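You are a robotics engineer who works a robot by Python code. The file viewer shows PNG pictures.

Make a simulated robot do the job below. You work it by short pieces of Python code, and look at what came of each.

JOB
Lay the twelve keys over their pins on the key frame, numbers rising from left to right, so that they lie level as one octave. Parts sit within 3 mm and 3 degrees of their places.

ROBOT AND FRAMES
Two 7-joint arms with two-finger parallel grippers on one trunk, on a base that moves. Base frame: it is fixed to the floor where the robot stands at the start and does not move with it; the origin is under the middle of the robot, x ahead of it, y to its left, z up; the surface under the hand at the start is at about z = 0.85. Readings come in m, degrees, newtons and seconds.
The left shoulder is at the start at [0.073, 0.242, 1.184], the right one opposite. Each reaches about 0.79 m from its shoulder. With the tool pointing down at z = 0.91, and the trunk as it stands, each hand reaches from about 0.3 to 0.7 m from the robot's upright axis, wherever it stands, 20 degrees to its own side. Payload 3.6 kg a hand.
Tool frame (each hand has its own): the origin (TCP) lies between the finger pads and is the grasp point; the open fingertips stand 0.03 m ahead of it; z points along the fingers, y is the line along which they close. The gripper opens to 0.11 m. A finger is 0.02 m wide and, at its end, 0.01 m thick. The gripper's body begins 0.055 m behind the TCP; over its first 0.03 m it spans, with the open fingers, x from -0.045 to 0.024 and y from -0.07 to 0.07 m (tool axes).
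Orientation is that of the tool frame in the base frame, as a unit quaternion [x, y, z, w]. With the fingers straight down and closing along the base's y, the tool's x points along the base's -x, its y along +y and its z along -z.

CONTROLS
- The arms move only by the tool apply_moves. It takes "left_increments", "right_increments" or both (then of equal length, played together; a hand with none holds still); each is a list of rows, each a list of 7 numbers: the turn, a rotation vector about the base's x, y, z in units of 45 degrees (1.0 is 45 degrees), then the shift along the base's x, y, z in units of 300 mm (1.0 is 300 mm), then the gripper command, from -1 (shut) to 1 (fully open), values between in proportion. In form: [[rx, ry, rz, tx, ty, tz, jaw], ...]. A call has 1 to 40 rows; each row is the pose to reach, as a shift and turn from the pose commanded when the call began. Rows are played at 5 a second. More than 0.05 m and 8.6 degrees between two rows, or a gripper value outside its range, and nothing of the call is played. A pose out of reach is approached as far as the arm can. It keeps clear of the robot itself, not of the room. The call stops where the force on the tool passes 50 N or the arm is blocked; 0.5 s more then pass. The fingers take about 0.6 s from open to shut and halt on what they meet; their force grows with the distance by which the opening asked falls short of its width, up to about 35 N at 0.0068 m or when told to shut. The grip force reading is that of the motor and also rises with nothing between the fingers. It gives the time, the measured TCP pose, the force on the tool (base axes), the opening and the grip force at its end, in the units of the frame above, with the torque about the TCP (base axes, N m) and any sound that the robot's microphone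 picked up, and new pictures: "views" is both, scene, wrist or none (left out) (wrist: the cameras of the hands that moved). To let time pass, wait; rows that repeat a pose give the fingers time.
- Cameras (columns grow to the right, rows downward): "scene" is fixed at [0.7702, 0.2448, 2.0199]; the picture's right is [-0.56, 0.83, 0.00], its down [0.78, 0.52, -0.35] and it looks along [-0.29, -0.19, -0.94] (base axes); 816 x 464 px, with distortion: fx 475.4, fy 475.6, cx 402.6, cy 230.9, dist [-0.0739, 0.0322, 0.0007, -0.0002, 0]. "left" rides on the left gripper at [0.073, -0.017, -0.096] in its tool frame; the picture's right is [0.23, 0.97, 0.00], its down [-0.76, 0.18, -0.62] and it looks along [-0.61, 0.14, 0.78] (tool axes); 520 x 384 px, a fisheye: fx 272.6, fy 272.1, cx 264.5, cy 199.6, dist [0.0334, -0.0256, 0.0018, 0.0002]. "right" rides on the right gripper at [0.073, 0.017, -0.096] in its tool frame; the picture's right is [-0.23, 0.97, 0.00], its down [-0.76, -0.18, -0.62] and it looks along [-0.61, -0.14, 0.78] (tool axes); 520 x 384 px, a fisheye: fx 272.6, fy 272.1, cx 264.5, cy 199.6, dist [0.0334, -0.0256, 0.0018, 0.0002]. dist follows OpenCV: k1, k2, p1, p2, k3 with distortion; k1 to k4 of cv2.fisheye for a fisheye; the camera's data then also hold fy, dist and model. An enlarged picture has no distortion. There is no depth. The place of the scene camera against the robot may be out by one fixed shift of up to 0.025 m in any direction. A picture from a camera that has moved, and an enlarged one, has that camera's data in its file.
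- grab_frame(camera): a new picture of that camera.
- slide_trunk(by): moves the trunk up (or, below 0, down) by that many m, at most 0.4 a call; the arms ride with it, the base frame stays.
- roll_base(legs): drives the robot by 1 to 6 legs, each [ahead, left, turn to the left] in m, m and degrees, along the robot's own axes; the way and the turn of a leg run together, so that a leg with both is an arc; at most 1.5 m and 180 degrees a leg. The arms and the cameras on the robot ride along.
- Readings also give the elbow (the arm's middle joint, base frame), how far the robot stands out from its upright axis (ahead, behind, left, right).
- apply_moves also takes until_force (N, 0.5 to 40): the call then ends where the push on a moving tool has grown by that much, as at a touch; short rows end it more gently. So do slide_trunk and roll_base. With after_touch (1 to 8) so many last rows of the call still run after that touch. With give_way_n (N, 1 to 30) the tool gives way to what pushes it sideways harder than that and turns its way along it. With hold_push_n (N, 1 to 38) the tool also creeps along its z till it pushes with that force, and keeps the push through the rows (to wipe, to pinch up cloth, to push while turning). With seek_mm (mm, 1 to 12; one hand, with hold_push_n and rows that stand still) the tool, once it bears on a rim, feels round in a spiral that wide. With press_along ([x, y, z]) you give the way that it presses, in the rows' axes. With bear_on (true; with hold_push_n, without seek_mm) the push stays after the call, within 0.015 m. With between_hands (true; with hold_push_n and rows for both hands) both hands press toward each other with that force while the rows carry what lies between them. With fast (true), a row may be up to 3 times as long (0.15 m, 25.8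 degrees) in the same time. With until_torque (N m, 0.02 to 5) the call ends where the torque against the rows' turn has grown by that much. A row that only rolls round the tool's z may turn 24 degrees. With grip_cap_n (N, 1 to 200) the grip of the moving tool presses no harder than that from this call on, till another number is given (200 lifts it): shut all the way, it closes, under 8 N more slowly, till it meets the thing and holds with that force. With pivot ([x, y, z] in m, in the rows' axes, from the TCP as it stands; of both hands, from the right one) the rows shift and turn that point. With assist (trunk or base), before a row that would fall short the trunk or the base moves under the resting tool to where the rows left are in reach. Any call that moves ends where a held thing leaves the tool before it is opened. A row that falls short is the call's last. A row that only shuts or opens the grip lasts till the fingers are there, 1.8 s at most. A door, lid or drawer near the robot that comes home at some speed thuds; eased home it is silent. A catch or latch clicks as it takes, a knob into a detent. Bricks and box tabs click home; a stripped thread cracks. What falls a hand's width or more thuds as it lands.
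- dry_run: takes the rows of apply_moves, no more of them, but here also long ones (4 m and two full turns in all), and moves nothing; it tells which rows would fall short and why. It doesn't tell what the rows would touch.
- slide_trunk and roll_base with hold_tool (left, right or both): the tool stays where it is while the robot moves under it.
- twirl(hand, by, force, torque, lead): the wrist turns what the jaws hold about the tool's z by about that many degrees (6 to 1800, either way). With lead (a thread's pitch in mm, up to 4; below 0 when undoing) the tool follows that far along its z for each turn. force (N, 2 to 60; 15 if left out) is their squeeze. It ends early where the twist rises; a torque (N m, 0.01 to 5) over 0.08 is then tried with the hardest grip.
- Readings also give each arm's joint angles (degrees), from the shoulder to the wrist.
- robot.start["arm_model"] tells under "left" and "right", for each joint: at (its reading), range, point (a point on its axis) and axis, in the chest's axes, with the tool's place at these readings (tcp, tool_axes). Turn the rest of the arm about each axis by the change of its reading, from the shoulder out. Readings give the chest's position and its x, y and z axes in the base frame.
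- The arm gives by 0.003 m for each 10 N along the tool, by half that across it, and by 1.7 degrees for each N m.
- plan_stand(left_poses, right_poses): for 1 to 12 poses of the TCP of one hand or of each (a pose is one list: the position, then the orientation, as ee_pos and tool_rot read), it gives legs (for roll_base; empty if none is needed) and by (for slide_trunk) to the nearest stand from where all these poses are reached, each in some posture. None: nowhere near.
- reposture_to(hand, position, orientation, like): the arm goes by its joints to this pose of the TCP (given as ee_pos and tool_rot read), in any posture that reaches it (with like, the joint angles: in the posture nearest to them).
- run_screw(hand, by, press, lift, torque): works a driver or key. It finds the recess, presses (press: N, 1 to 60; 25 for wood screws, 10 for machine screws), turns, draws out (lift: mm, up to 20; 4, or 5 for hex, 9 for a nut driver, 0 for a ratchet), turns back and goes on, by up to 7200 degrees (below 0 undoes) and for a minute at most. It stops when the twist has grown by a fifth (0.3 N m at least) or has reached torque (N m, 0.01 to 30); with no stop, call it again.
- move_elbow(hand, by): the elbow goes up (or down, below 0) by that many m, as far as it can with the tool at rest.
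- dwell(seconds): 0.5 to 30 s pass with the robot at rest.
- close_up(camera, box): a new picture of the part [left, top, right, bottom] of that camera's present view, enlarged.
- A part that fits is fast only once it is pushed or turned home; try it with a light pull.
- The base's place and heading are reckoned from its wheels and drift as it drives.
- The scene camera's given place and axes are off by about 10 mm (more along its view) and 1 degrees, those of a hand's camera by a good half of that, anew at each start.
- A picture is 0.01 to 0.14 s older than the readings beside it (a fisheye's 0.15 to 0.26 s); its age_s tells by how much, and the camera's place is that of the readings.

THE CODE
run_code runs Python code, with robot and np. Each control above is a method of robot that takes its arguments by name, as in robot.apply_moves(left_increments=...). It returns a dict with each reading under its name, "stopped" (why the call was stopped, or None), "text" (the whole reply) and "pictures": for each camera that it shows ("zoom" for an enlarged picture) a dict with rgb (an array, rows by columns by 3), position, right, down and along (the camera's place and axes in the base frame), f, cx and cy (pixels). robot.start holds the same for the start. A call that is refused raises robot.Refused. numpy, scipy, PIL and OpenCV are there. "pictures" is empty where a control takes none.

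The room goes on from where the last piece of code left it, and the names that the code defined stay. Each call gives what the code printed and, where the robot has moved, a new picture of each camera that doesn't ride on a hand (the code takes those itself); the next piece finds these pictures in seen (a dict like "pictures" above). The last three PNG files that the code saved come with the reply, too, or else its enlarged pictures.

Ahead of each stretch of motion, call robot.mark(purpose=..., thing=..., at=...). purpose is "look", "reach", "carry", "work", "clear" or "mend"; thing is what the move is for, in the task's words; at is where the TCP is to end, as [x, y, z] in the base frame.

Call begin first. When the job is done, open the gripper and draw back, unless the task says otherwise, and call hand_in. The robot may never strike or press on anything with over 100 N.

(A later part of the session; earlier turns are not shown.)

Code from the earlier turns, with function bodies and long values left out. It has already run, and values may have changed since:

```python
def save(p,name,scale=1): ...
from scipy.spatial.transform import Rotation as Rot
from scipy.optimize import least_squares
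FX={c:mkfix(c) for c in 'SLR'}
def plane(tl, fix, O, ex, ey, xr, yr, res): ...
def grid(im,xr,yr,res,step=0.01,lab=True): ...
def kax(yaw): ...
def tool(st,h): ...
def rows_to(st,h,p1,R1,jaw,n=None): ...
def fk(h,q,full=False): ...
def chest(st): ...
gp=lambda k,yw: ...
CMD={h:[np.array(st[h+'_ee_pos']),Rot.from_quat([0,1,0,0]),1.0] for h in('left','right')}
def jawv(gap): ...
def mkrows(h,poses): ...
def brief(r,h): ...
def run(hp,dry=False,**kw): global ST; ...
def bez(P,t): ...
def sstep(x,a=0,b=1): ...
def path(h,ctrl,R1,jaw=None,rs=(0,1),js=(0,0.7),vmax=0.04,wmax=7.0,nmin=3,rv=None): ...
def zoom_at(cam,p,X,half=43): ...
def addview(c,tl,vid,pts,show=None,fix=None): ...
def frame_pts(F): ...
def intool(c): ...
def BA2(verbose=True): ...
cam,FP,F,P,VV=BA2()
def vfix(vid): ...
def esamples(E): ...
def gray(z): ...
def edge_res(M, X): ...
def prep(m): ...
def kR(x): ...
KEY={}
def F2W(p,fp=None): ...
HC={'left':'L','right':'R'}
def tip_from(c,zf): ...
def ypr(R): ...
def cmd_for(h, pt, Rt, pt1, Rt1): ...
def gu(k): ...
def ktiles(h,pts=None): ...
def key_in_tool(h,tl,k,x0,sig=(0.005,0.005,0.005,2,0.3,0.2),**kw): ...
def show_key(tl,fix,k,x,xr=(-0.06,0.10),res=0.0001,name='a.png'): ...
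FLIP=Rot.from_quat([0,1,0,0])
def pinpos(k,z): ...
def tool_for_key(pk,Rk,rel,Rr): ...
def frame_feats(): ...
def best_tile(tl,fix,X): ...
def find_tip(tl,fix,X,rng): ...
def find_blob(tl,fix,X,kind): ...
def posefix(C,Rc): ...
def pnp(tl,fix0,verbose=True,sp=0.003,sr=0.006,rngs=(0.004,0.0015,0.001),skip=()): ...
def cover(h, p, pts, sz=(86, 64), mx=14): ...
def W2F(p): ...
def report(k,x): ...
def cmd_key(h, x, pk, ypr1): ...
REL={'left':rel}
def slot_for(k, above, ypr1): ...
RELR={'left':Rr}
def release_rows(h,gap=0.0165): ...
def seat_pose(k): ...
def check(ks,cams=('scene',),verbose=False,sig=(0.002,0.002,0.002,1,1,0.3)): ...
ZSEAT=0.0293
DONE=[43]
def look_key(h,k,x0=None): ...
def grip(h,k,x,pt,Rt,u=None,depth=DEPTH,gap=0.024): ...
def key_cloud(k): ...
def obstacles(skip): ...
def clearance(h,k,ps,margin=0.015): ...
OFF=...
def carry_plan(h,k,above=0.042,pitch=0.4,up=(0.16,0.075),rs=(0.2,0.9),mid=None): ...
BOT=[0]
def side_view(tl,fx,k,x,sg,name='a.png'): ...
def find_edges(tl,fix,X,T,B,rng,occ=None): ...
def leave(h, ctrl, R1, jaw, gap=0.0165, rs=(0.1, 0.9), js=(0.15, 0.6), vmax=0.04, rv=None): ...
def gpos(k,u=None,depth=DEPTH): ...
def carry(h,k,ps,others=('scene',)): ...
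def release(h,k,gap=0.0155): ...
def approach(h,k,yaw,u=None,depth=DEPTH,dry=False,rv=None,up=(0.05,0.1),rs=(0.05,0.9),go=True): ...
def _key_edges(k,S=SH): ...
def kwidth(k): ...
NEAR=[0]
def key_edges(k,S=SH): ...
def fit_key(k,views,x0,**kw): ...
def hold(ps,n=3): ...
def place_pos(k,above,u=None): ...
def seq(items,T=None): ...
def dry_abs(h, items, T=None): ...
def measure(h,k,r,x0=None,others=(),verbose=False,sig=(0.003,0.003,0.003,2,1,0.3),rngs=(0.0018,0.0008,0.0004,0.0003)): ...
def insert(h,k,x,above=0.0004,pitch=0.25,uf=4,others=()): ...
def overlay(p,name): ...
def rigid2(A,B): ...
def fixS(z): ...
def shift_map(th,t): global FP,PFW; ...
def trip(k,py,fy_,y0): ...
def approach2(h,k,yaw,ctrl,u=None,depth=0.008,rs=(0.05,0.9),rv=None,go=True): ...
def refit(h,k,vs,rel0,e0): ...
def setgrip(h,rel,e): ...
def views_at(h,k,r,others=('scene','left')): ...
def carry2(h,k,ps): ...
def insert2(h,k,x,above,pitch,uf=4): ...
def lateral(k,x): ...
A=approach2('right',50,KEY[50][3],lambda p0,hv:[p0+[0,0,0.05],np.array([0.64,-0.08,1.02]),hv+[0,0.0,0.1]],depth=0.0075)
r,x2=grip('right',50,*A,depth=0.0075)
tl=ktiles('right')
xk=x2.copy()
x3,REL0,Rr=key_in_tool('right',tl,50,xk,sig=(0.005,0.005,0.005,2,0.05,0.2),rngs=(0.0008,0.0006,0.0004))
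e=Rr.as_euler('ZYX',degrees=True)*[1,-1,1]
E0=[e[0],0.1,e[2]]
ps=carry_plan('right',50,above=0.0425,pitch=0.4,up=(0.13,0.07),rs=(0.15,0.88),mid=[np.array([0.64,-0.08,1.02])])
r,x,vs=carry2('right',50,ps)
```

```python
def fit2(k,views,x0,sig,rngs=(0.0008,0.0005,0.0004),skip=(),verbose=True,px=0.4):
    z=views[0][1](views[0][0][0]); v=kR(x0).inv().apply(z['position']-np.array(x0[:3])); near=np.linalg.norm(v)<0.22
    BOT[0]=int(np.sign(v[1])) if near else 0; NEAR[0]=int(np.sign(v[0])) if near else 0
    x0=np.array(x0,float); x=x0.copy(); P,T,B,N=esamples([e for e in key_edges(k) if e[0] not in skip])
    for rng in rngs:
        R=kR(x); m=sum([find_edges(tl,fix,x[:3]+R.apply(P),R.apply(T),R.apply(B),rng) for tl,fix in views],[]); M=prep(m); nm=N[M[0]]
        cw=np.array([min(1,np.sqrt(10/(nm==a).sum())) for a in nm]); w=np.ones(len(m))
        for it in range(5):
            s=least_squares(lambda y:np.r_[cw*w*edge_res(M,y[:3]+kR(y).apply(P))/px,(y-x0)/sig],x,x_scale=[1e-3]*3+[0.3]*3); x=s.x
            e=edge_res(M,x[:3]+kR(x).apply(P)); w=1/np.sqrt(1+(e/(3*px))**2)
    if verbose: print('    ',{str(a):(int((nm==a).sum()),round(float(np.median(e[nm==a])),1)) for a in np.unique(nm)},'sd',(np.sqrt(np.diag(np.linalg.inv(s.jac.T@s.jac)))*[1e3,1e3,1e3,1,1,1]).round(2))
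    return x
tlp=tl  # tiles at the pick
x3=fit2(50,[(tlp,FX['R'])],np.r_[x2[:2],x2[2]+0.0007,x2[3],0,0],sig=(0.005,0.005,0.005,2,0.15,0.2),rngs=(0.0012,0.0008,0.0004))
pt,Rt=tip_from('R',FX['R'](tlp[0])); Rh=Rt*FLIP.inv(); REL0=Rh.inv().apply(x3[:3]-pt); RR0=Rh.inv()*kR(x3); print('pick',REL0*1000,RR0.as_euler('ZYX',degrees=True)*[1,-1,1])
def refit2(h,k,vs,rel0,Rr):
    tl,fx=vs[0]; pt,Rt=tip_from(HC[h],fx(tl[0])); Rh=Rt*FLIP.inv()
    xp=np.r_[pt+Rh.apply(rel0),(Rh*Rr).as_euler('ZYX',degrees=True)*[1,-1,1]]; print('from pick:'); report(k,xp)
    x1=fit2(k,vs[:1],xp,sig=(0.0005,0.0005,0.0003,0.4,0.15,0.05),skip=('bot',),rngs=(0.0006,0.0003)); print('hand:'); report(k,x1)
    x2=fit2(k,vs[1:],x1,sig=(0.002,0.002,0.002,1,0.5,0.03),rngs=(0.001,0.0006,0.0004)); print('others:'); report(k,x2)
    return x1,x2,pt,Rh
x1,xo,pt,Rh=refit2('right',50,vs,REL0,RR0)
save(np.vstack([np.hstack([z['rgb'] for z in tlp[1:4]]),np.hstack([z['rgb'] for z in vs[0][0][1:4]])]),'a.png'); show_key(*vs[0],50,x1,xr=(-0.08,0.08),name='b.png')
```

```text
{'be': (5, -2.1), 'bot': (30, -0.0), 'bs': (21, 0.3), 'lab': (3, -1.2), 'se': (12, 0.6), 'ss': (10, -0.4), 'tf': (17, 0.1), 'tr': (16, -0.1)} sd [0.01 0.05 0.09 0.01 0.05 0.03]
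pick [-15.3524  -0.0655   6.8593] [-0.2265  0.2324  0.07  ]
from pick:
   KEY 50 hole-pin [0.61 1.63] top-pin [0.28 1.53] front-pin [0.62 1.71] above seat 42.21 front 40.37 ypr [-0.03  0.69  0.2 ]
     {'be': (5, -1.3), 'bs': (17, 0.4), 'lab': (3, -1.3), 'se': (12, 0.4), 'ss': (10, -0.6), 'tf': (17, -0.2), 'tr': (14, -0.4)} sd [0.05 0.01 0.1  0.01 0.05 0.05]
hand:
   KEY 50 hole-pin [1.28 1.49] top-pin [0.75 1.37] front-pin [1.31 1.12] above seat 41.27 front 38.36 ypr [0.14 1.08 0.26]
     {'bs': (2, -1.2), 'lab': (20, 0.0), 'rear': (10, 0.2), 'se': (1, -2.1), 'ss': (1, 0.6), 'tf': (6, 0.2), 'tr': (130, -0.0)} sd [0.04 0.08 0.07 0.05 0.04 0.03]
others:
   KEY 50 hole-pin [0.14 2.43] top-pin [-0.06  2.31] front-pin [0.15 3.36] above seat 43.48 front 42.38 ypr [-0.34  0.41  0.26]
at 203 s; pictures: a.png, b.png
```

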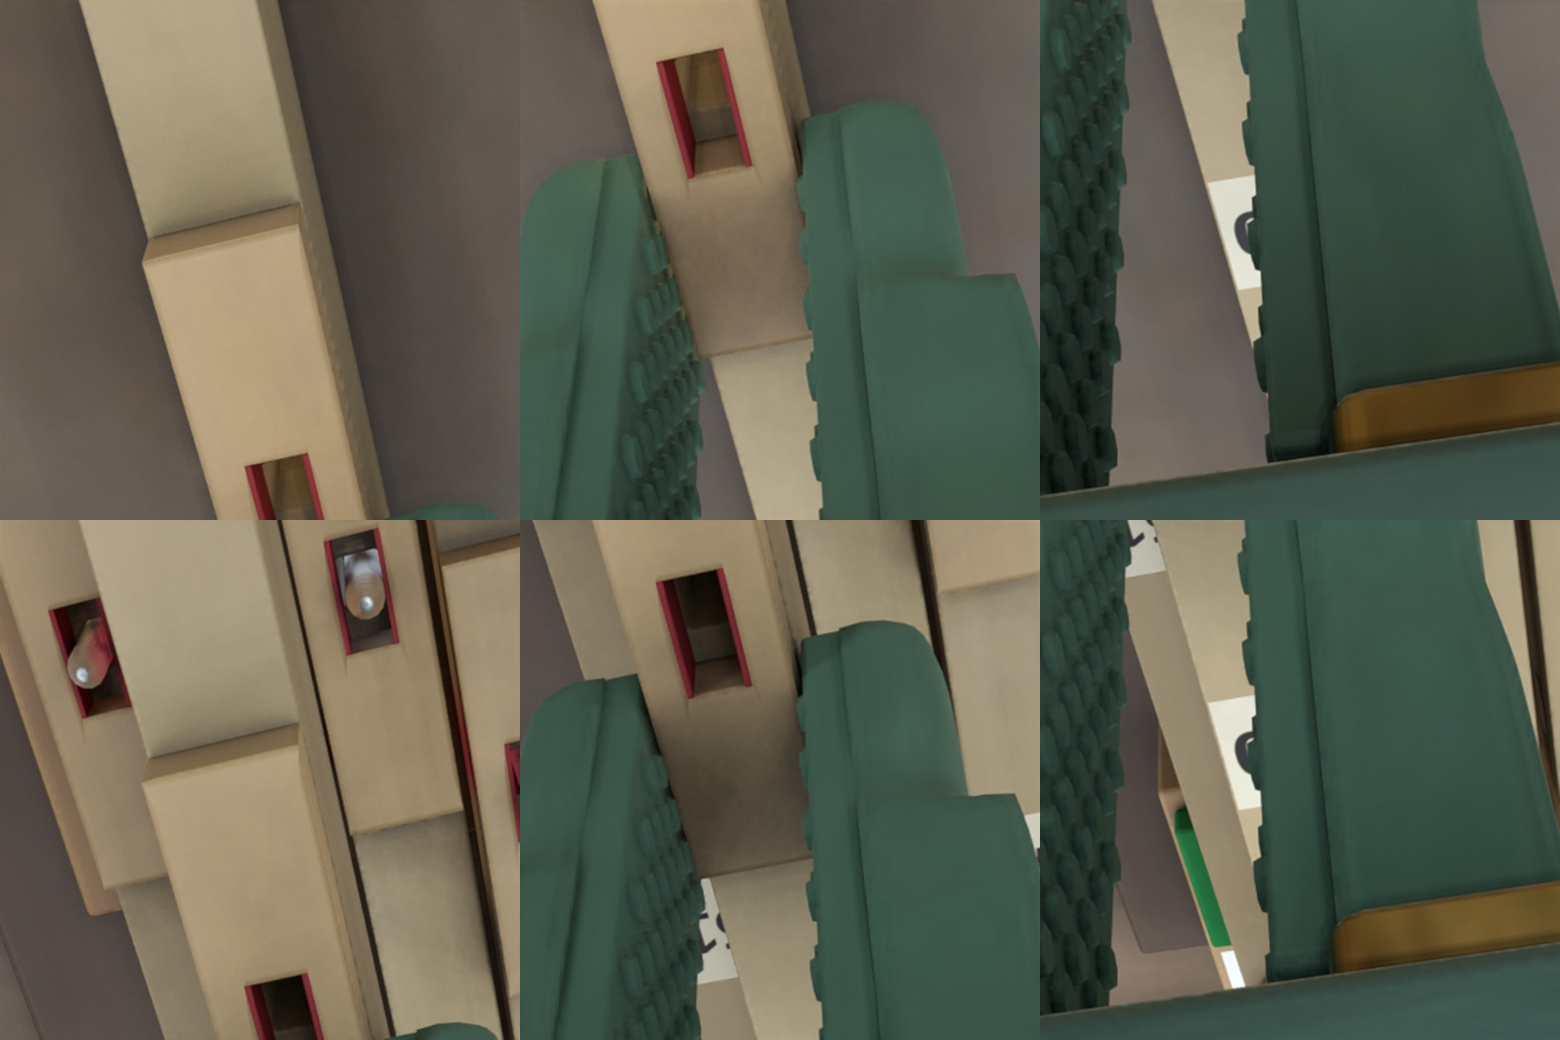

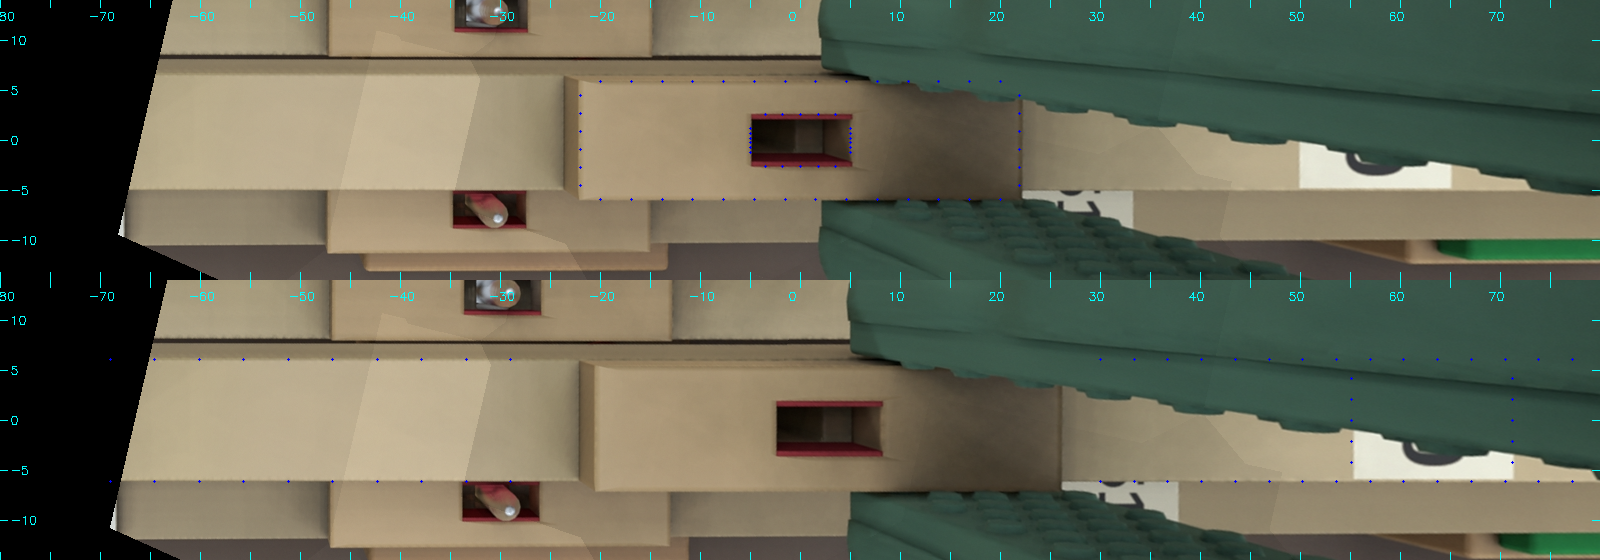

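```python
fy=np.degrees(FP[3]); x=np.r_[F2W(pinpos(50,ZSEAT+0.043)+[-0.00002,0.0016,0]),fy-0.06,0.52,0.2]; report(50,x)
REL['right']=Rh.inv().apply(x[:3]-pt); RELR['right']=Rh.inv()*kR(x); REL1=REL['right'].copy(); RR1=RELR['right']
def insert3(h,k,x,above,pitch,yaw=0,dy=0,uf=4):
    a=[np.degrees(FP[3])+yaw,pitch,0]; cur=W2F(x[:3])[2]-ZSEAT
    p1,R1=cmd_key(h,x,slot_for(k,above,a)+kax(a[0])[1]*dy,a); j=CMD[h][2]; ps=[]
    print('   step',((p1-CMD[h][0])*1000).round(2),(ypr(R1)-ypr(CMD[h][1])).round(2))
    hs=[a_ for a_ in(0.041,0.039,0.0365,0.033,0.027,0.022,0.017,0.0125,0.009,0.0055,0.0025) if above+0.0012<a_<cur-0.0005]
    for a_ in hs+[above]: ps.append((p1+[0,0,a_-above],R1,j))
    robot.mark(purpose='carry',thing='key %d'%k,at=list(map(float,p1)))
    r=run({h:hold(ps,2)},views='wrist',until_force=uf)
    if r['stopped']: r=robot.dwell(seconds=0.5); brief(r,h)
    save(r['pictures'][h] if h in r['pictures'] else robot.grab_frame(camera=h)['pictures'][h],'a.png',2)
    vs=views_at(h,k,r); return r,vs
r,vs=insert3('right',50,x,above=0.029,pitch=0.45,yaw=0.04)
x1,xo,pt,Rh=refit2('right',50,vs,REL1,RR1)
ex,ey=kax(fy); xr=(0.02,0.09);yr=(-0.17,0.21)
im=[grid(plane(*vs[1],F2W([0,0,z]),ex,ey,yr,(-0.09,-0.03),0.00025),yr,(-0.09,-0.03),0.00025) for z in(ZSEAT-0.006,ZSEAT-0.006+0.029)]
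save(np.vstack(im),'b.png')
```

```text
KEY 50 hole-pin [0.23 1.7 ] top-pin [-0.02  1.6 ] front-pin [0.24 1.86] above seat 43.00 front 41.60 ypr [-0.06  0.52  0.2 ]
   step [  0.07  -1.52 -14.02] [ 0.1  -0.07 -0.2 ]
right t 204.5 stop None pos [0.5413, 0.019, 0.9703] rot [-0.087, 0.996, 0.001, 0.002] F [-0.8, 0.3, -1.0] T [0.06, 0.04, -0.03] gap 0.0116 grip 34.4 q [85.0, 66.1, -95.9, 124.4, -131.6, 95.4, -111.8]
   > right joints allow a turn about the tool's z of: [310.0, -60.0]
   cmd [0.5416 0.0171 0.9697] err mm [-0.2551  1.8616  0.5562] deg [0.4787 0.2981 0.2621]
pnp shift [-0.4  -0.25 -0.04] [0.15 0.09 0.14] sd [0.64 0.4  0.4 ] [0.17 0.26 0.06] t40:0.03 t41:0.04 t42:0.03 t43:0.03 t44:0.06 t45:0.03 t46:0.06 t47:0.03 t48:0.10 t49:0.18 t51:0.16
   level 49.7 tip-cmd [-0.87  1.95 -0.99] [ 0.31 -0.03  0.68]
from pick:
   KEY 50 hole-pin [ 0.19 -0.23] top-pin [-0.05 -0.38] front-pin [ 0.19 -1.26] above seat 29.19 front 27.88 ypr [0.38 0.49 0.32]
     {'be': (5, -1.9), 'bs': (15, 0.4), 'lab': (3, -1.1), 'se': (12, 0.7), 'ss': (10, -0.4), 'tf': (17, -0.1), 'tr': (15, -0.9)} sd [0.05 0.01 0.1  0.01 0.05 0.05]
hand:
   KEY 50 hole-pin [ 0.65 -0.28] top-pin [ 0.31 -0.48] front-pin [ 0.66 -1.67] above seat 28.30 front 26.43 ypr [0.52 0.7  0.4 ]
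     {'bs': (5, -0.6), 'lab': (20, -0.1), 'rear': (10, 0.1), 'se': (4, -0.4), 'ss': (1, 1.4), 'tf': (7, -0.1), 'tr': (140, -0.0)} sd [0.04 0.07 0.07 0.05 0.04 0.03]
others:
   KEY 50 hole-pin [ 0.27 -0.41] top-pin [-0.  -0.6] front-pin [ 0.28 -1.86] above seat 29.12 front 27.65 ypr [0.54 0.55 0.39]
at 205 s; pictures: scene, a.png, b.png
```

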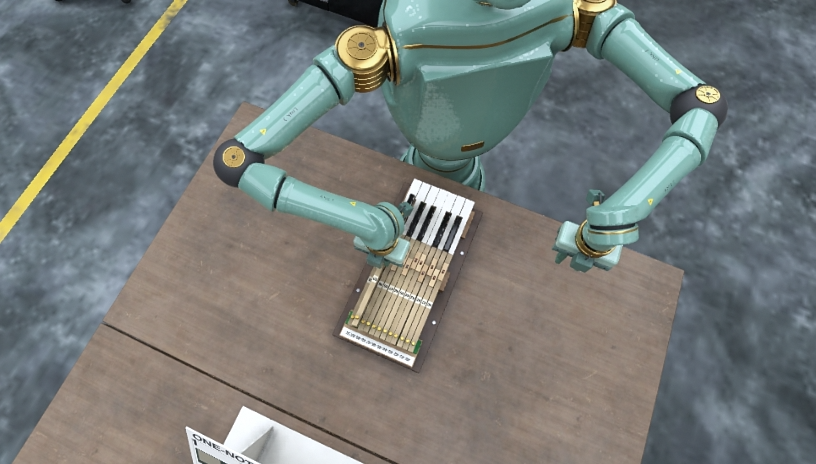

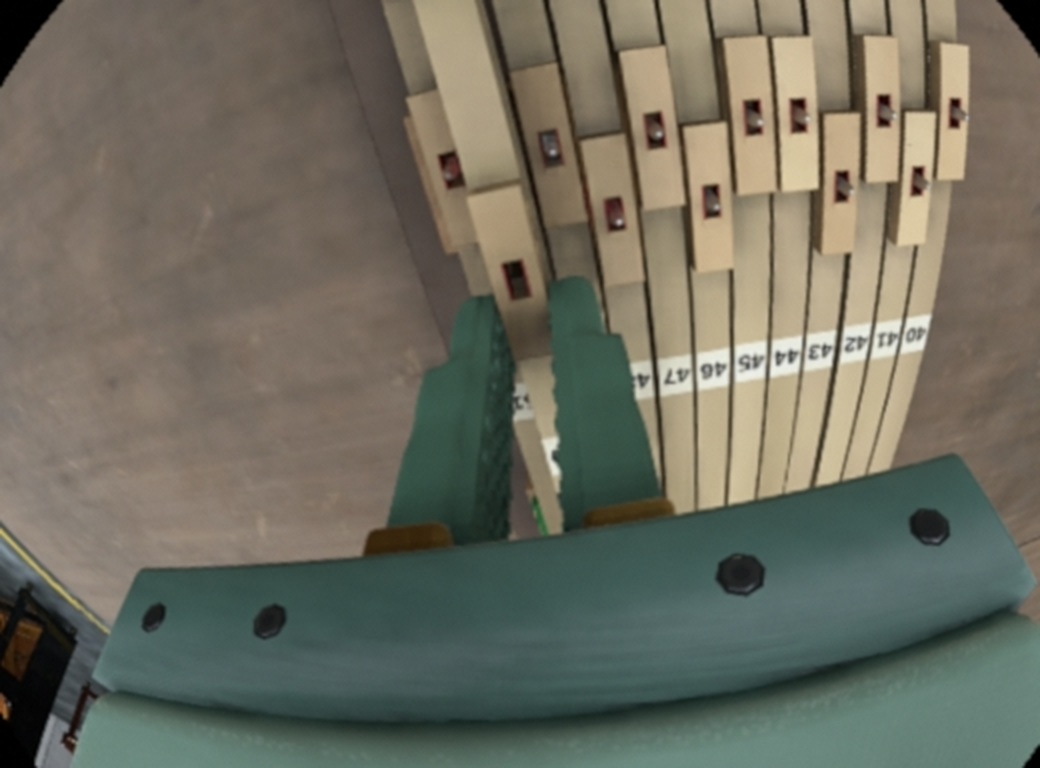

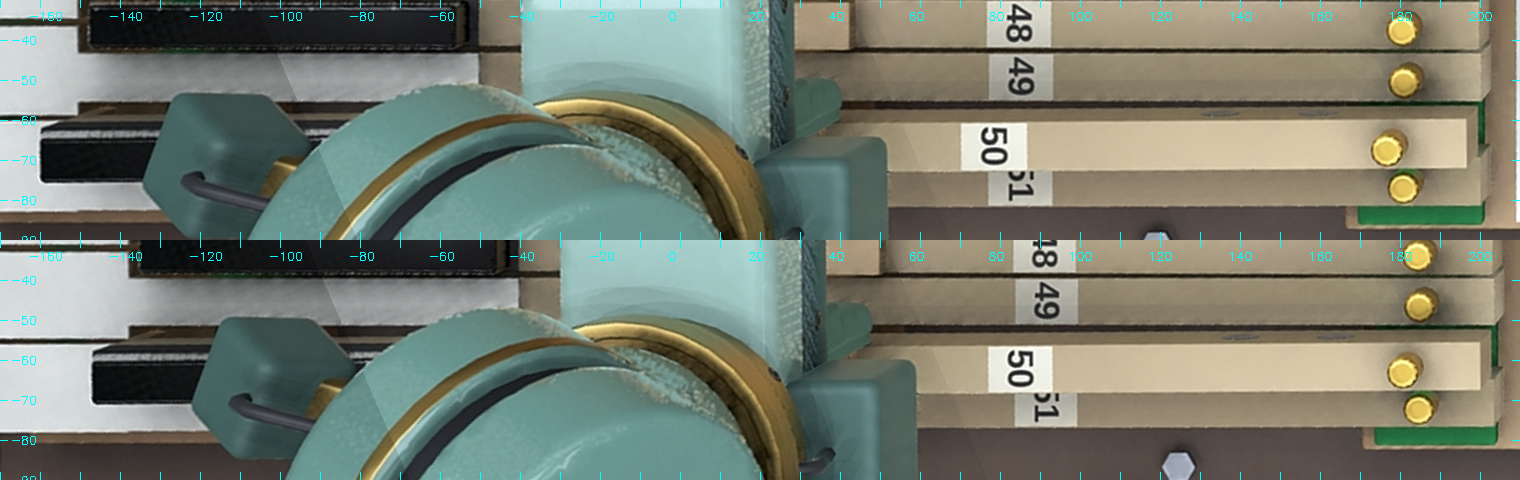

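```python
x=xo.copy(); x[:2]=0.5*(xo[:2]+x1[:2]); x[3]=fy+0.5; x[:3]+=ex*(-0.0001); report(50,x)
REL['right']=Rh.inv().apply(x[:3]-pt); RELR['right']=Rh.inv()*kR(x); REL1=REL['right'].copy(); RR1=RELR['right']
r,vs=insert3('right',50,x,above=0.027,pitch=0.45,yaw=0.04)
x1,xo,pt,Rh=refit2('right',50,vs,REL1,RR1); print(lateral(50,xo))
```

```text
KEY 50 hole-pin [ 0.32 -0.34] top-pin [ 0.05 -0.54] front-pin [ 0.33 -1.69] above seat 29.12 front 27.65 ypr [0.5  0.55 0.39]
   step [-0.33  0.49 -2.15] [-0.46 -0.1  -0.39]
right t 205.3 stop None pos [0.5404, 0.0184, 0.9656] rot [-0.08, 0.997, -0.005, 0.0] F [-0.1, -0.5, -1.3] T [0.02, 0.03, -0.01] gap 0.0116 grip 35.2 q [84.9, 65.4, -96.1, 123.7, -131.5, 95.9, -111.5]
   > right joints allow a turn about the tool's z of: [310.0, -70.0]
   cmd [0.5412 0.0176 0.9676] err mm [-0.8293  0.7736 -1.9935] deg [ 0.185   0.4354 -0.0886]
pnp shift [0.08 0.66 0.59] [0.13 0.09 0.2 ] sd [0.63 0.39 0.38] [0.17 0.26 0.06] t40:0.04 t41:0.05 t42:0.02 t43:0.01 t44:0.04 t45:0.06 t46:0.06 t47:0.03 t48:0.12 t49:0.19 t51:0.16
   level 47.9 tip-cmd [-1.02  1.65 -0.61] [ 0.22 -0.26  0.36]
from pick:
   KEY 50 hole-pin [-0.28 -0.36] top-pin [-0.39 -0.2 ] front-pin [-0.28 -0.24] above seat 27.44 front 26.85 ypr [-0.04  0.22 -0.32]
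     {'be': (5, -2.5), 'bs': (14, 0.3), 'lab': (3, -1.0), 'se': (12, 0.8), 'ss': (10, -0.4), 'tf': (17, -0.2), 'tr': (15, -0.1)} sd [0.05 0.01 0.1  0.01 0.05 0.04]
hand:
   KEY 50 hole-pin [-0.01 -0.27] top-pin [-0.19 -0.14] front-pin [-0.01 -0.19] above seat 26.70 front 25.75 ypr [-0.03  0.36 -0.27]
     {'bs': (3, -1.0), 'lab': (20, -0.0), 'rear': (10, 0.0), 'ss': (1, 0.1), 'tf': (5, 0.0), 'tr': (138, -0.0)} sd [0.04 0.09 0.08 0.05 0.04 0.03]
others:
   KEY 50 hole-pin [-0.16 -0.28] top-pin [-0.26 -0.15] front-pin [-0.16 -0.19] above seat 27.27 front 26.75 ypr [-0.03  0.19 -0.27]
{-147: -0.08, 0: -0.17, 200: -0.28}
at 205 s; pictures: scene, a.png
```

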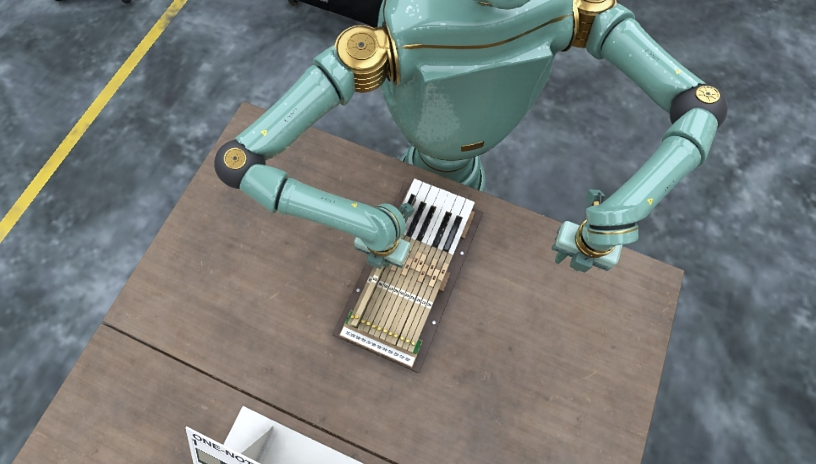

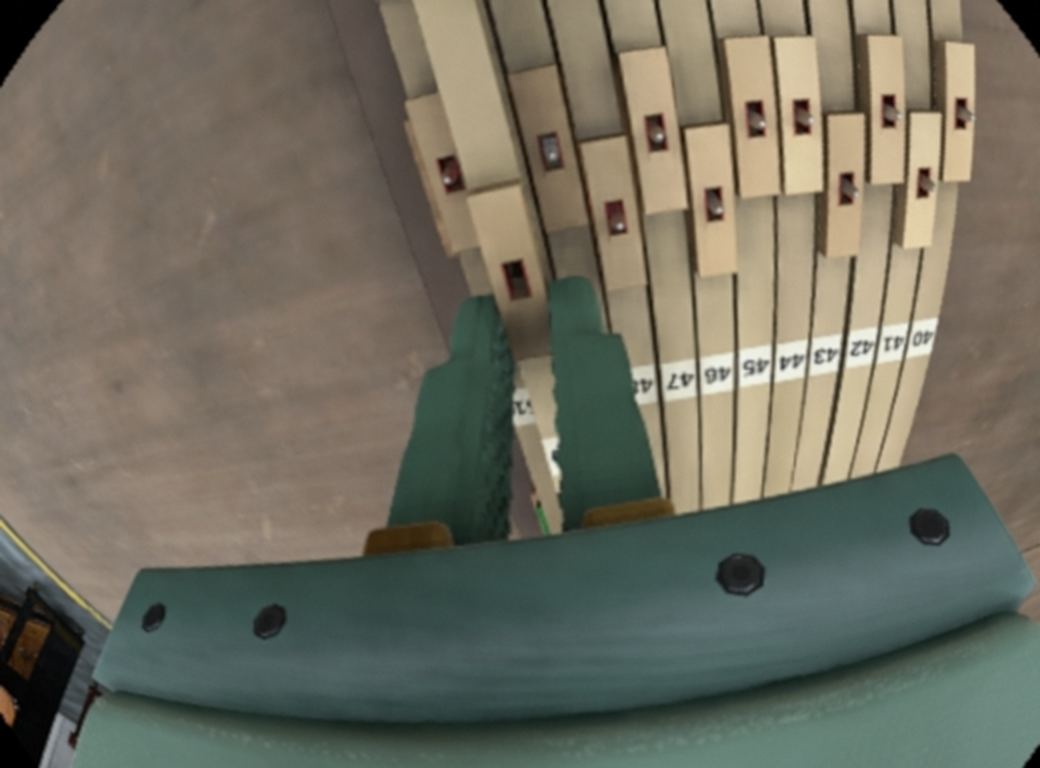

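```python
p0,R0,j=CMD['right']
p0=np.array(p0)
robot.mark(purpose='carry',thing='key 50',at=list(map(float,p0-[0,0,0.0244])))
ps=[(p0-np.array([0,0,d]),R0,j) for d in (0.003,0.008,0.013,0.0175,0.0215,0.0244)]
r=run({'right':hold(ps,2)},views='wrist',until_force=4)
print(r['text'][:900])
save(r['pictures']['right']['rgb'],'a.png') if False else None
from PIL import Image
Image.fromarray(r['pictures']['right']['rgb']).resize((1040,768)).save('a.png')
```

```text
right t 207.1 stop None pos [0.5407, 0.018, 0.9427] rot [-0.08, 0.997, -0.006, 0.001] F [-0.5, 1.1, -1.2] T [0.09, 0.04, 0.02] gap 0.0116 grip 34.9 q [81.7, 64.4, -97.1, 122.0, -133.5, 92.6, -109.8]
   > right joints allow a turn about the tool's z of: [310.0, -70.0]
   cmd [0.5412 0.0176 0.9432] err mm [-0.5293  0.3736 -0.4935] deg [ 0.08    0.312  -0.0883]
time: 207.1
left_ee_pos: [0.3726, 0.3649, 1.1008]
left_tool_rot: [-0.085, 0.996, 0.0, -0.001]
left_force: [0.9, -0.8, 0.1]
left_mean force: [-0.13, 0.24, -0.38]
left_ft_torque: [-0.01, -0.01, 0.04]
left_finger_gap: 0.03
left_grasp_force: 0.0
left_joint angles: [106.4, 18.6, -98.1, 81.8, 134.3, -105.5, 57.9]
left_elbow: [0.0903, 0.411, 1.3027]
right_ee_pos: [0.5407, 0.018, 0.9427]
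right_tool_rot: [-0.08, 0.997, -0.006, 0.001]
right_force: [-0.5, 1.1, -1.2]
right_mean force: [-0.29, 1.16, -0.08]
right_ft_torque: [0.09, 0.04, 0.02]
right_finger_gap: 0.0116
right_grasp_force: 34.9
right_joint angles: [81.7, 64.4, -97.1, 122.0, -133.5, 92.6, -109.8]
right_elbow: [0.5946, -0.2534, 1.2058]
right joints allow a turn about the tool's z of: [310.0, -70.0]
trunk travel left (down, up): [-0.362, 0.401]
robot x, y, heading: [0.0767, -0.0629, 47.0]
stands out: [0.57, 0.295, 0.382, 0.577]
chest positio
at 207 s; pictures: scene, a.png
```

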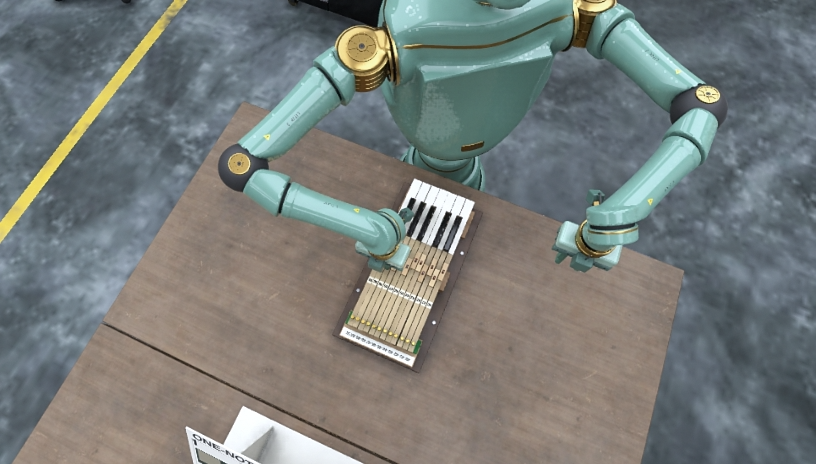

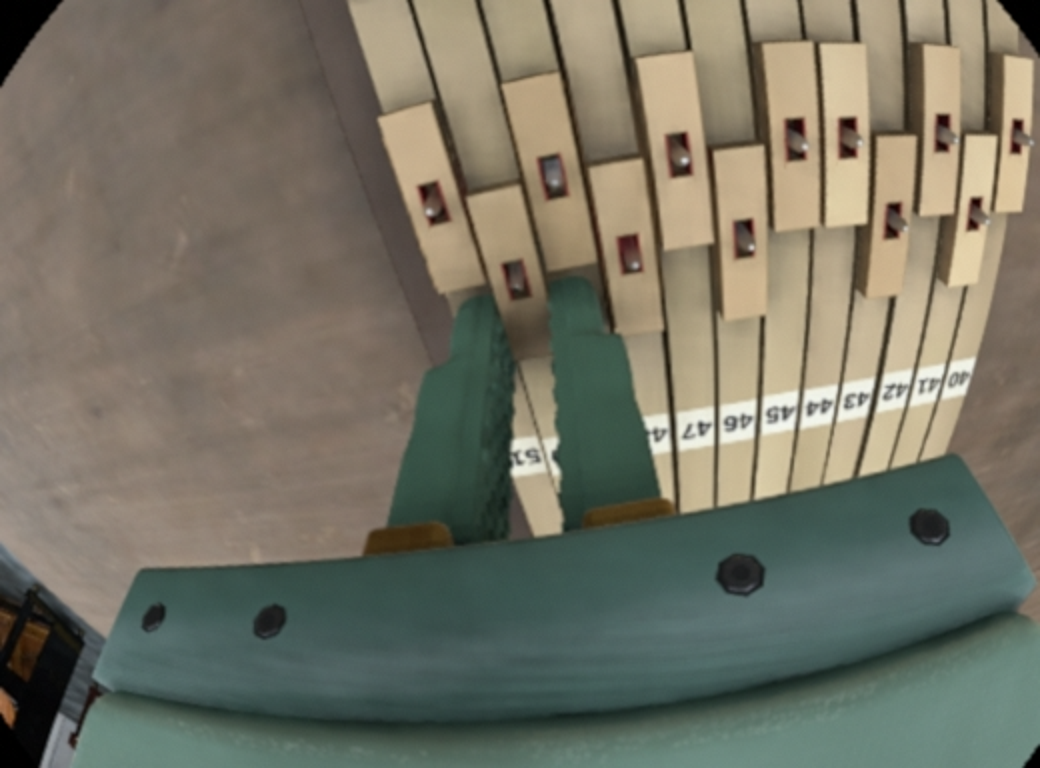

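```python
p0,R0,j=CMD['right']; p0=np.array(p0)
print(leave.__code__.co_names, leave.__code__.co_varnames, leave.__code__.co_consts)
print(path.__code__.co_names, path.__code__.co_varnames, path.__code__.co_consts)
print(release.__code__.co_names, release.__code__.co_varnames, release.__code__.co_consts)
ps=path('right',[p0+[0,0,0.06],np.array([0.56,-0.08,1.07]),np.array([0.60,-0.22,1.08])],R0,jawv(0.05))
print(len(ps))
for p in ps: print(np.round(p[0],4), round(p[2],3))
rr=run({'right':ps},dry=True)
print(rr if not isinstance(rr,dict) else rr['text'][:600])
print(CMD['right'][0])
```

```text
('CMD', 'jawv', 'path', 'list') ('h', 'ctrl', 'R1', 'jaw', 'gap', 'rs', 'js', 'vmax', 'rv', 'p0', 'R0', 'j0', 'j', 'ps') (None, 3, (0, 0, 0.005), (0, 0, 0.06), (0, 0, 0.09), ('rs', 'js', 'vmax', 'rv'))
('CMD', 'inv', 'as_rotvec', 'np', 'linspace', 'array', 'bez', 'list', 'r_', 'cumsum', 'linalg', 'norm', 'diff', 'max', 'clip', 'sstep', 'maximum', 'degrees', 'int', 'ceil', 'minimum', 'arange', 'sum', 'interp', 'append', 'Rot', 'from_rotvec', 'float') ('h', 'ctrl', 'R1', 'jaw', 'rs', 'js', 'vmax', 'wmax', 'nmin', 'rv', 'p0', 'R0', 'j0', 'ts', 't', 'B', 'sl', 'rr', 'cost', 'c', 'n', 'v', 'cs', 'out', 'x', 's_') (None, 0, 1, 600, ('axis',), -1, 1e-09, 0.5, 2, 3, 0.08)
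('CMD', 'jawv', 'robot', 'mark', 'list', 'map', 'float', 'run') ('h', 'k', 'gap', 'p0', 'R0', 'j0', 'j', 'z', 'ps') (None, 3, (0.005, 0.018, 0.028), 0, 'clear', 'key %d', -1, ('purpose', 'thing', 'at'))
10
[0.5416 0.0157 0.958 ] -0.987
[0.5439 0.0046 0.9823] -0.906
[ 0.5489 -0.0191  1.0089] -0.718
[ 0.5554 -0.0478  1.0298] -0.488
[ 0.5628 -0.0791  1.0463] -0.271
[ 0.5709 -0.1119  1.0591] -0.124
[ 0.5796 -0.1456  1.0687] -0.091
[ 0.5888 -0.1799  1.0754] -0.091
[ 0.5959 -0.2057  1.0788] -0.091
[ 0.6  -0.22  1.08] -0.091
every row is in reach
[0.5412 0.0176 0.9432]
at 207 s; pictures: scene
```

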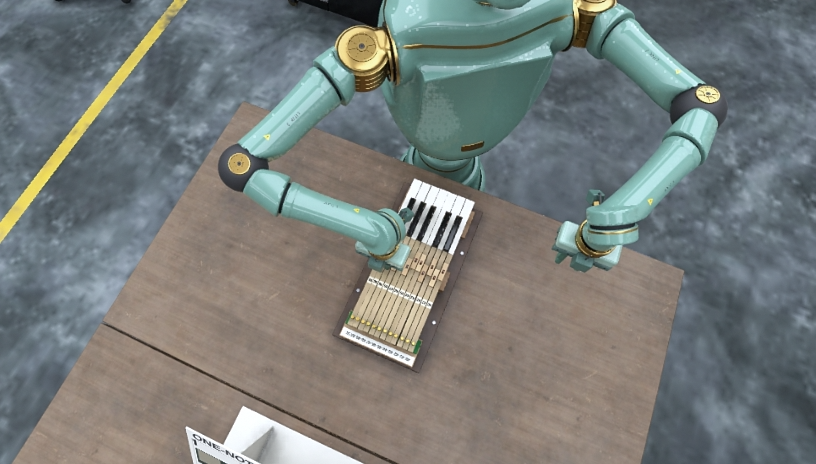

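```python
DONE.append(50)
r=release('right',50)
g=robot.grab_frame(camera='right')
Image.fromarray(g['pictures']['right']['rgb']).resize((1040,768)).save('a.png')
print(check([49,50,51],cams=('scene','right')))
```

```text
..,
        [ 99,  72,  44],
        [101,  73,  44],
        [110,  81,  50]],

       ...,

       [[150,  55,  65],
        [145,  54,  64],
        [130,  50,  58],
        ...,
        [204, 187, 157],
        [203, 186, 156],
        [203, 185, 155]],

       [[153,  57,  68],
        [149,  56,  66],
        [136,  52,  61],
        ...,
        [203, 186, 156],
        [203, 186, 156],
        [201, 183, 153]],

       [[153,  57,  67],
        [152,  59,  68],
        [140,  55,  62],
        ...,
        [203, 187, 158],
        [201, 184, 155],
        [198, 181, 151]]], shape=(520, 520, 3), dtype=uint8), '_m': array([[147., 145., 144., ...,  44.,  46.,  50.],
       [145., 143., 141., ...,  43.,  45.,  50.],
       [143., 143., 142., ...,  44.,  44.,  50.],
       ...,
       [ 55.,  54.,  50., ..., 157., 156., 155.],
       [ 57.,  56.,  52., ..., 156., 156., 153.],
       [ 57.,  59.,  55., ..., 158., 155., 151.]], shape=(520, 520), dtype=float32)}, {'position': array([0.4664, 0.0256, 1.065 ]), 'right': array([ 0.0667,  0.9977, -0.01  ]), 'down': array([ 0.7776, -0.0457,  0.6271]), 'along': array([ 0.6252, -0.0495, -0.7789]), 'f': 1329.0, 'cx': 440.4, 'cy': 1226.3, 'age_s': 0.223, 'rgb': array([[[255, 255, 255],
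        [255, 255, 255],
        [255, 255, 255],
        ...,
        [194, 181, 151],
        [194, 181, 151],
        [196, 183, 152]],

       [[245, 247, 241],
        [243, 245, 239],
        [237, 240, 231],
        ...,
        [195, 182, 152],
        [195, 182, 152],
        [196, 183, 152]],

       [[214, 213, 204],
        [209, 208, 198],
        [197, 196, 185],
        ...,
        [197, 182, 152],
        [197, 183, 153],
        [197, 184, 153]],

       ...,

       [[ 97,  89,  81],
        [ 95,  87,  80],
        [ 94,  87,  79],
        ...,
        [197, 173, 138],
        [196, 172, 138],
        [196, 172, 138]],

       [[ 97,  89,  80],
        [ 95,  87,  80],
        [ 94,  87,  80],
        ...,
        [196, 173, 137],
        [199, 175, 140],
        [198, 174, 139]],

       [[ 96,  88,  80],
        [ 95,  87,  81],
        [ 96,  88,  81],
        ...,
        [197, 174, 137],
        [197, 174, 138],
        [199, 175, 140]]], shape=(520, 520, 3), dtype=uint8), '_g': array([[249.72  , 248.826 , 246.1771, ..., 178.6948, 178.9817, 179.4819],
       [238.5775, 236.5276, 231.2354, ..., 179.2206, 179.479 , 179.8543],
       [209.0814, 205.7466, 198.    , ..., 180.0309, 180.2957, 180.5905],
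       ...,
       [ 88.3689,  87.7038,  87.2732, ..., 171.5219, 171.4953, 171.4612],
       [ 88.449 ,  87.9071,  87.4714, ..., 171.9423, 172.7456, 172.9043],
       [ 88.3096,  87.986 ,  87.6664, ..., 171.8298, 172.9474, 173.3345]], shape=(520, 520), dtype=float32)}, {'position': array([0.4664, 0.0256, 1.065 ]), 'right': array([ 0.0667,  0.9977, -0.01  ]), 'down': array([ 0.7776, -0.0457,  0.6271]), 'along': array([ 0.6252, -0.0495, -0.7789]), 'f': 1533.6, 'cx': 195.2, 'cy': 787.7, 'age_s': 0.223, 'rgb': array([[[119,  99,  75],
        [113,  94,  71],
        [109,  91,  68],
        ...,
        [106,  76,  48],
        [106,  77,  49],
        [107,  78,  49]],

       [[116,  96,  72],
        [112,  93,  70],
        [109,  90,  68],
        ...,
        [106,  76,  48],
        [106,  77,  49],
        [106,  76,  48]],

       [[115,  95,  71],
        [111,  91,  69],
        [110,  90,  68],
        ...,
        [105,  75,  47],
        [106,  76,  48],
        [108,  78,  50]],

       ...,

       [[ 64,  90,  77],
        [ 62,  89,  75],
        [ 64,  90,  76],
        ...,
        [197, 181, 151],
        [198, 181, 151],
        [197, 181, 151]],

       [[ 63,  91,  76],
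        [ 64,  91,  76],
        [ 63,  89,  75],
        ...,
        [196, 180, 151],
        [196, 181, 151],
        [195, 181, 150]],

       [[ 63,  90,  75],
        [ 65,  91,  77],
        [ 64,  90,  76],
        ...,
        [197, 182, 152],
        [195, 181, 151],
        [193, 179, 149]]], shape=(520, 520, 3), dtype=uint8), '_m': array([[ 75.,  71.,  68., ...,  48.,  49.,  49.],
       [ 72.,  70.,  68., ...,  48.,  49.,  48.],
       [ 71.,  69.,  68., ...,  47.,  48.,  50.],
       ...,
       [ 64.,  62.,  64., ..., 151., 151., 151.],
       [ 63.,  64.,  63., ..., 151., 151., 150.],
       [ 63.,  65.,  64., ..., 152., 151., 149.]], shape=(520, 520), dtype=float32), '_g': array([[ 96.0247,  93.8873,  91.0231, ...,  77.8512,  78.5026,  78.7269],
       [ 95.0089,  93.2031,  90.8248, ...,  77.7719,  78.3427,  78.5561],
       [ 93.827 ,  92.2778,  90.5496, ...,  77.4632,  78.1107,  78.674 ],
       ...,
       [ 80.3675,  80.1305,  80.2818, ..., 178.5737, 178.8491, 178.8005],
       [ 80.8599,  80.7492,  80.3841, ..., 178.6152, 178.6221, 178.384 ],
       [ 80.9353,  81.032 ,  80.5298, ..., 178.8743, 178.4433, 177.8689]], shape=(520, 520), dtype=float32)}, {'position': array([0.4664, 0.0256, 1.065 ]), 'right': array([ 0.0667,  0.9977, -0.01  ]), 'down': array([ 0.7776, -0.0457,  0.6271]), 'along': array([ 0.6252, -0.0495, -0.7789]), 'f': 1496.2, 'cx': 20.2, 'cy': -286.3, 'age_s': 0.223, 'rgb': array([[[ 97,  85,  78],
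        [ 95,  84,  77],
        [ 96,  86,  79],
        ...,
        [ 77,  59,  41],
        [ 78,  65,  47],
        [ 87,  76,  57]],

       [[ 96,  83,  77],
        [ 97,  85,  79],
        [ 95,  83,  77],
        ...,
        [ 76,  59,  39],
        [ 77,  63,  44],
        [ 85,  73,  54]],

       [[ 97,  85,  78],
        [ 97,  85,  79],
        [ 95,  84,  78],
        ...,
        [ 78,  61,  41],
        [ 78,  63,  44],
        [ 85,  73,  53]],

       ...,

       [[ 79, 105, 101],
        [ 78, 104, 101],
        [ 78, 103, 100],
        ...,
        [ 95, 124, 121],
        [ 95, 124, 121],
        [ 96, 125, 121]],

       [[ 80, 105, 102],
        [ 80, 106, 103],
        [ 79, 106, 102],
        ...,
        [ 95, 124, 122],
        [ 94, 123, 120],
        [ 94, 124, 120]],

       [[ 79, 104, 102],
        [ 78, 104, 101],
        [ 77, 104, 101],
        ...,
        [ 97, 126, 124],
        [ 97, 127, 124],
        [ 95, 125, 121]]], shape=(520, 520, 3), dtype=uint8), '_g': array([[ 85.9706,  85.9984,  85.9526, ...,  61.6397,  65.0078,  69.4047],
       [ 86.0217,  86.104 ,  85.6595, ...,  61.7016,  64.4643,  68.5601],
       [ 86.3835,  86.2795,  85.7911, ...,  62.6045,  64.785 ,  68.4984],
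       ...,
       [ 96.5874,  96.4884,  96.1579, ..., 115.4114, 115.5988, 115.6948],
       [ 97.9096,  97.8944,  97.79  , ..., 116.4322, 116.2381, 116.139 ],
       [ 97.694 ,  97.649 ,  97.646 , ..., 117.2969, 117.1296, 116.7325]], shape=(520, 520), dtype=float32)}, {'position': array([0.4664, 0.0256, 1.065 ]), 'right': array([ 0.0667,  0.9977, -0.01  ]), 'down': array([ 0.7776, -0.0457,  0.6271]), 'along': array([ 0.6252, -0.0495, -0.7789]), 'f': 929.2, 'cx': -531.2, 'cy': 451.4, 'age_s': 0.223, 'rgb': array([[[222, 206, 169],
        [225, 208, 170],
        [224, 207, 169],
        ...,
        [127, 114, 101],
        [127, 114, 101],
        [128, 115, 102]],

       [[222, 206, 168],
        [225, 208, 170],
        [224, 207, 169],
        ...,
        [127, 113, 100],
        [128, 115, 101],
        [129, 116, 103]],

       [[222, 206, 167],
        [223, 206, 168],
        [224, 207, 169],
        ...,
        [126, 112,  99],
        [127, 114, 100],
        [127, 113, 101]],

       ...,

       [[207, 193, 157],
        [208, 194, 158],
        [209, 194, 158],
        ...,
        [121, 107,  94],
        [122, 108,  95],
        [124, 110,  97]],

       [[209, 195, 159],
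        [210, 196, 160],
        [210, 196, 160],
        ...,
        [123, 109,  95],
        [125, 110,  97],
        [126, 112,  98]],

       [[211, 197, 162],
        [211, 197, 161],
        [211, 196, 160],
        ...,
        [123, 108,  95],
        [125, 111,  97],
        [125, 112,  98]]], shape=(520, 520, 3), dtype=uint8)}], <function posefix.<locals>.fix at 0x7f4cde200ea0>)]
at 209 s; pictures: scene, a.png
```

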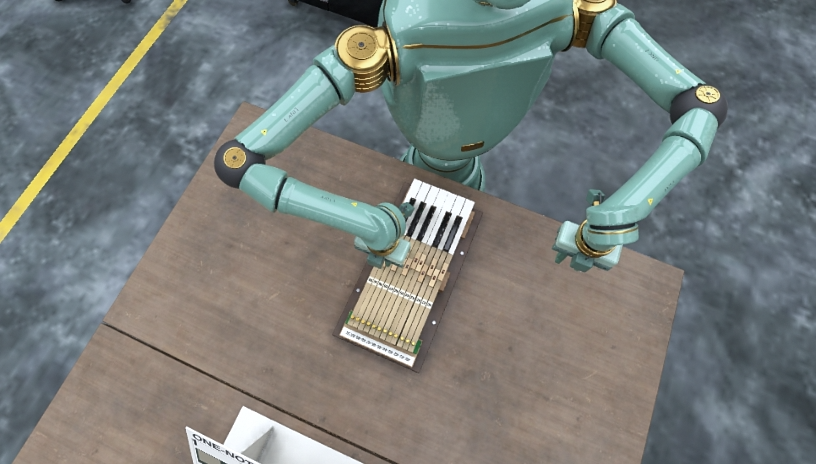

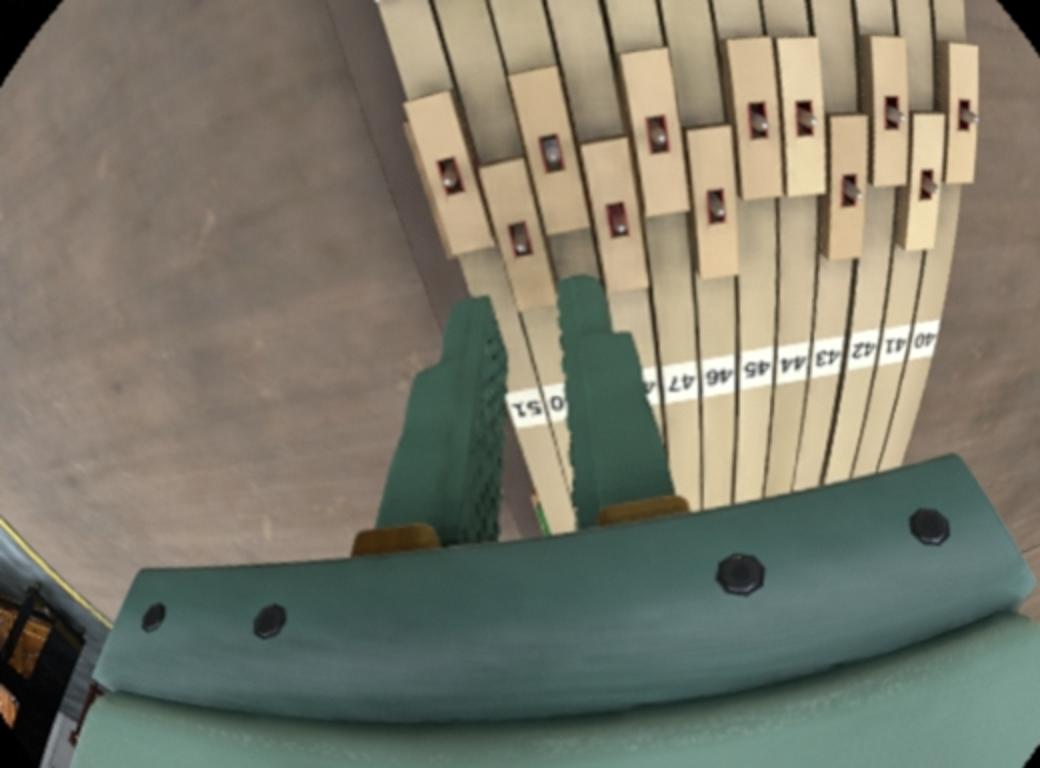

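```python
_=check([48,49,50,51],cams=('scene','right'))
g=robot.close_up(camera='right',box=[190,10,400,230])
Image.fromarray(g['pictures']['zoom']['rgb']).resize((840,880)).save('a.png')
```

```text
KEY 48 hole-pin [-0.38 -0.41] top-pin [-0.35 -0.3 ] front-pin [-0.38 -0.36] above seat 0.30 front 0.49 ypr [-0.02 -0.07 -0.22]
   KEY 49 hole-pin [ 0.28 -0.31] top-pin [ 0.2  -0.29] front-pin [ 0.28 -0.34] above seat 0.44 front -0.07 ypr [ 0.01  0.17 -0.05]
   KEY 50 hole-pin [-0.15 -0.  ] top-pin [-0.13 -0.08] front-pin [-0.15  0.4 ] above seat 0.23 front 0.32 ypr [-0.15 -0.03  0.16]
   KEY 51 hole-pin [ 0.01 -0.02] top-pin [0.04 0.06] front-pin [ 0.   -0.36] above seat 0.26 front 0.45 ypr [ 0.11 -0.06 -0.17]
at 209 s; pictures: a.png
```

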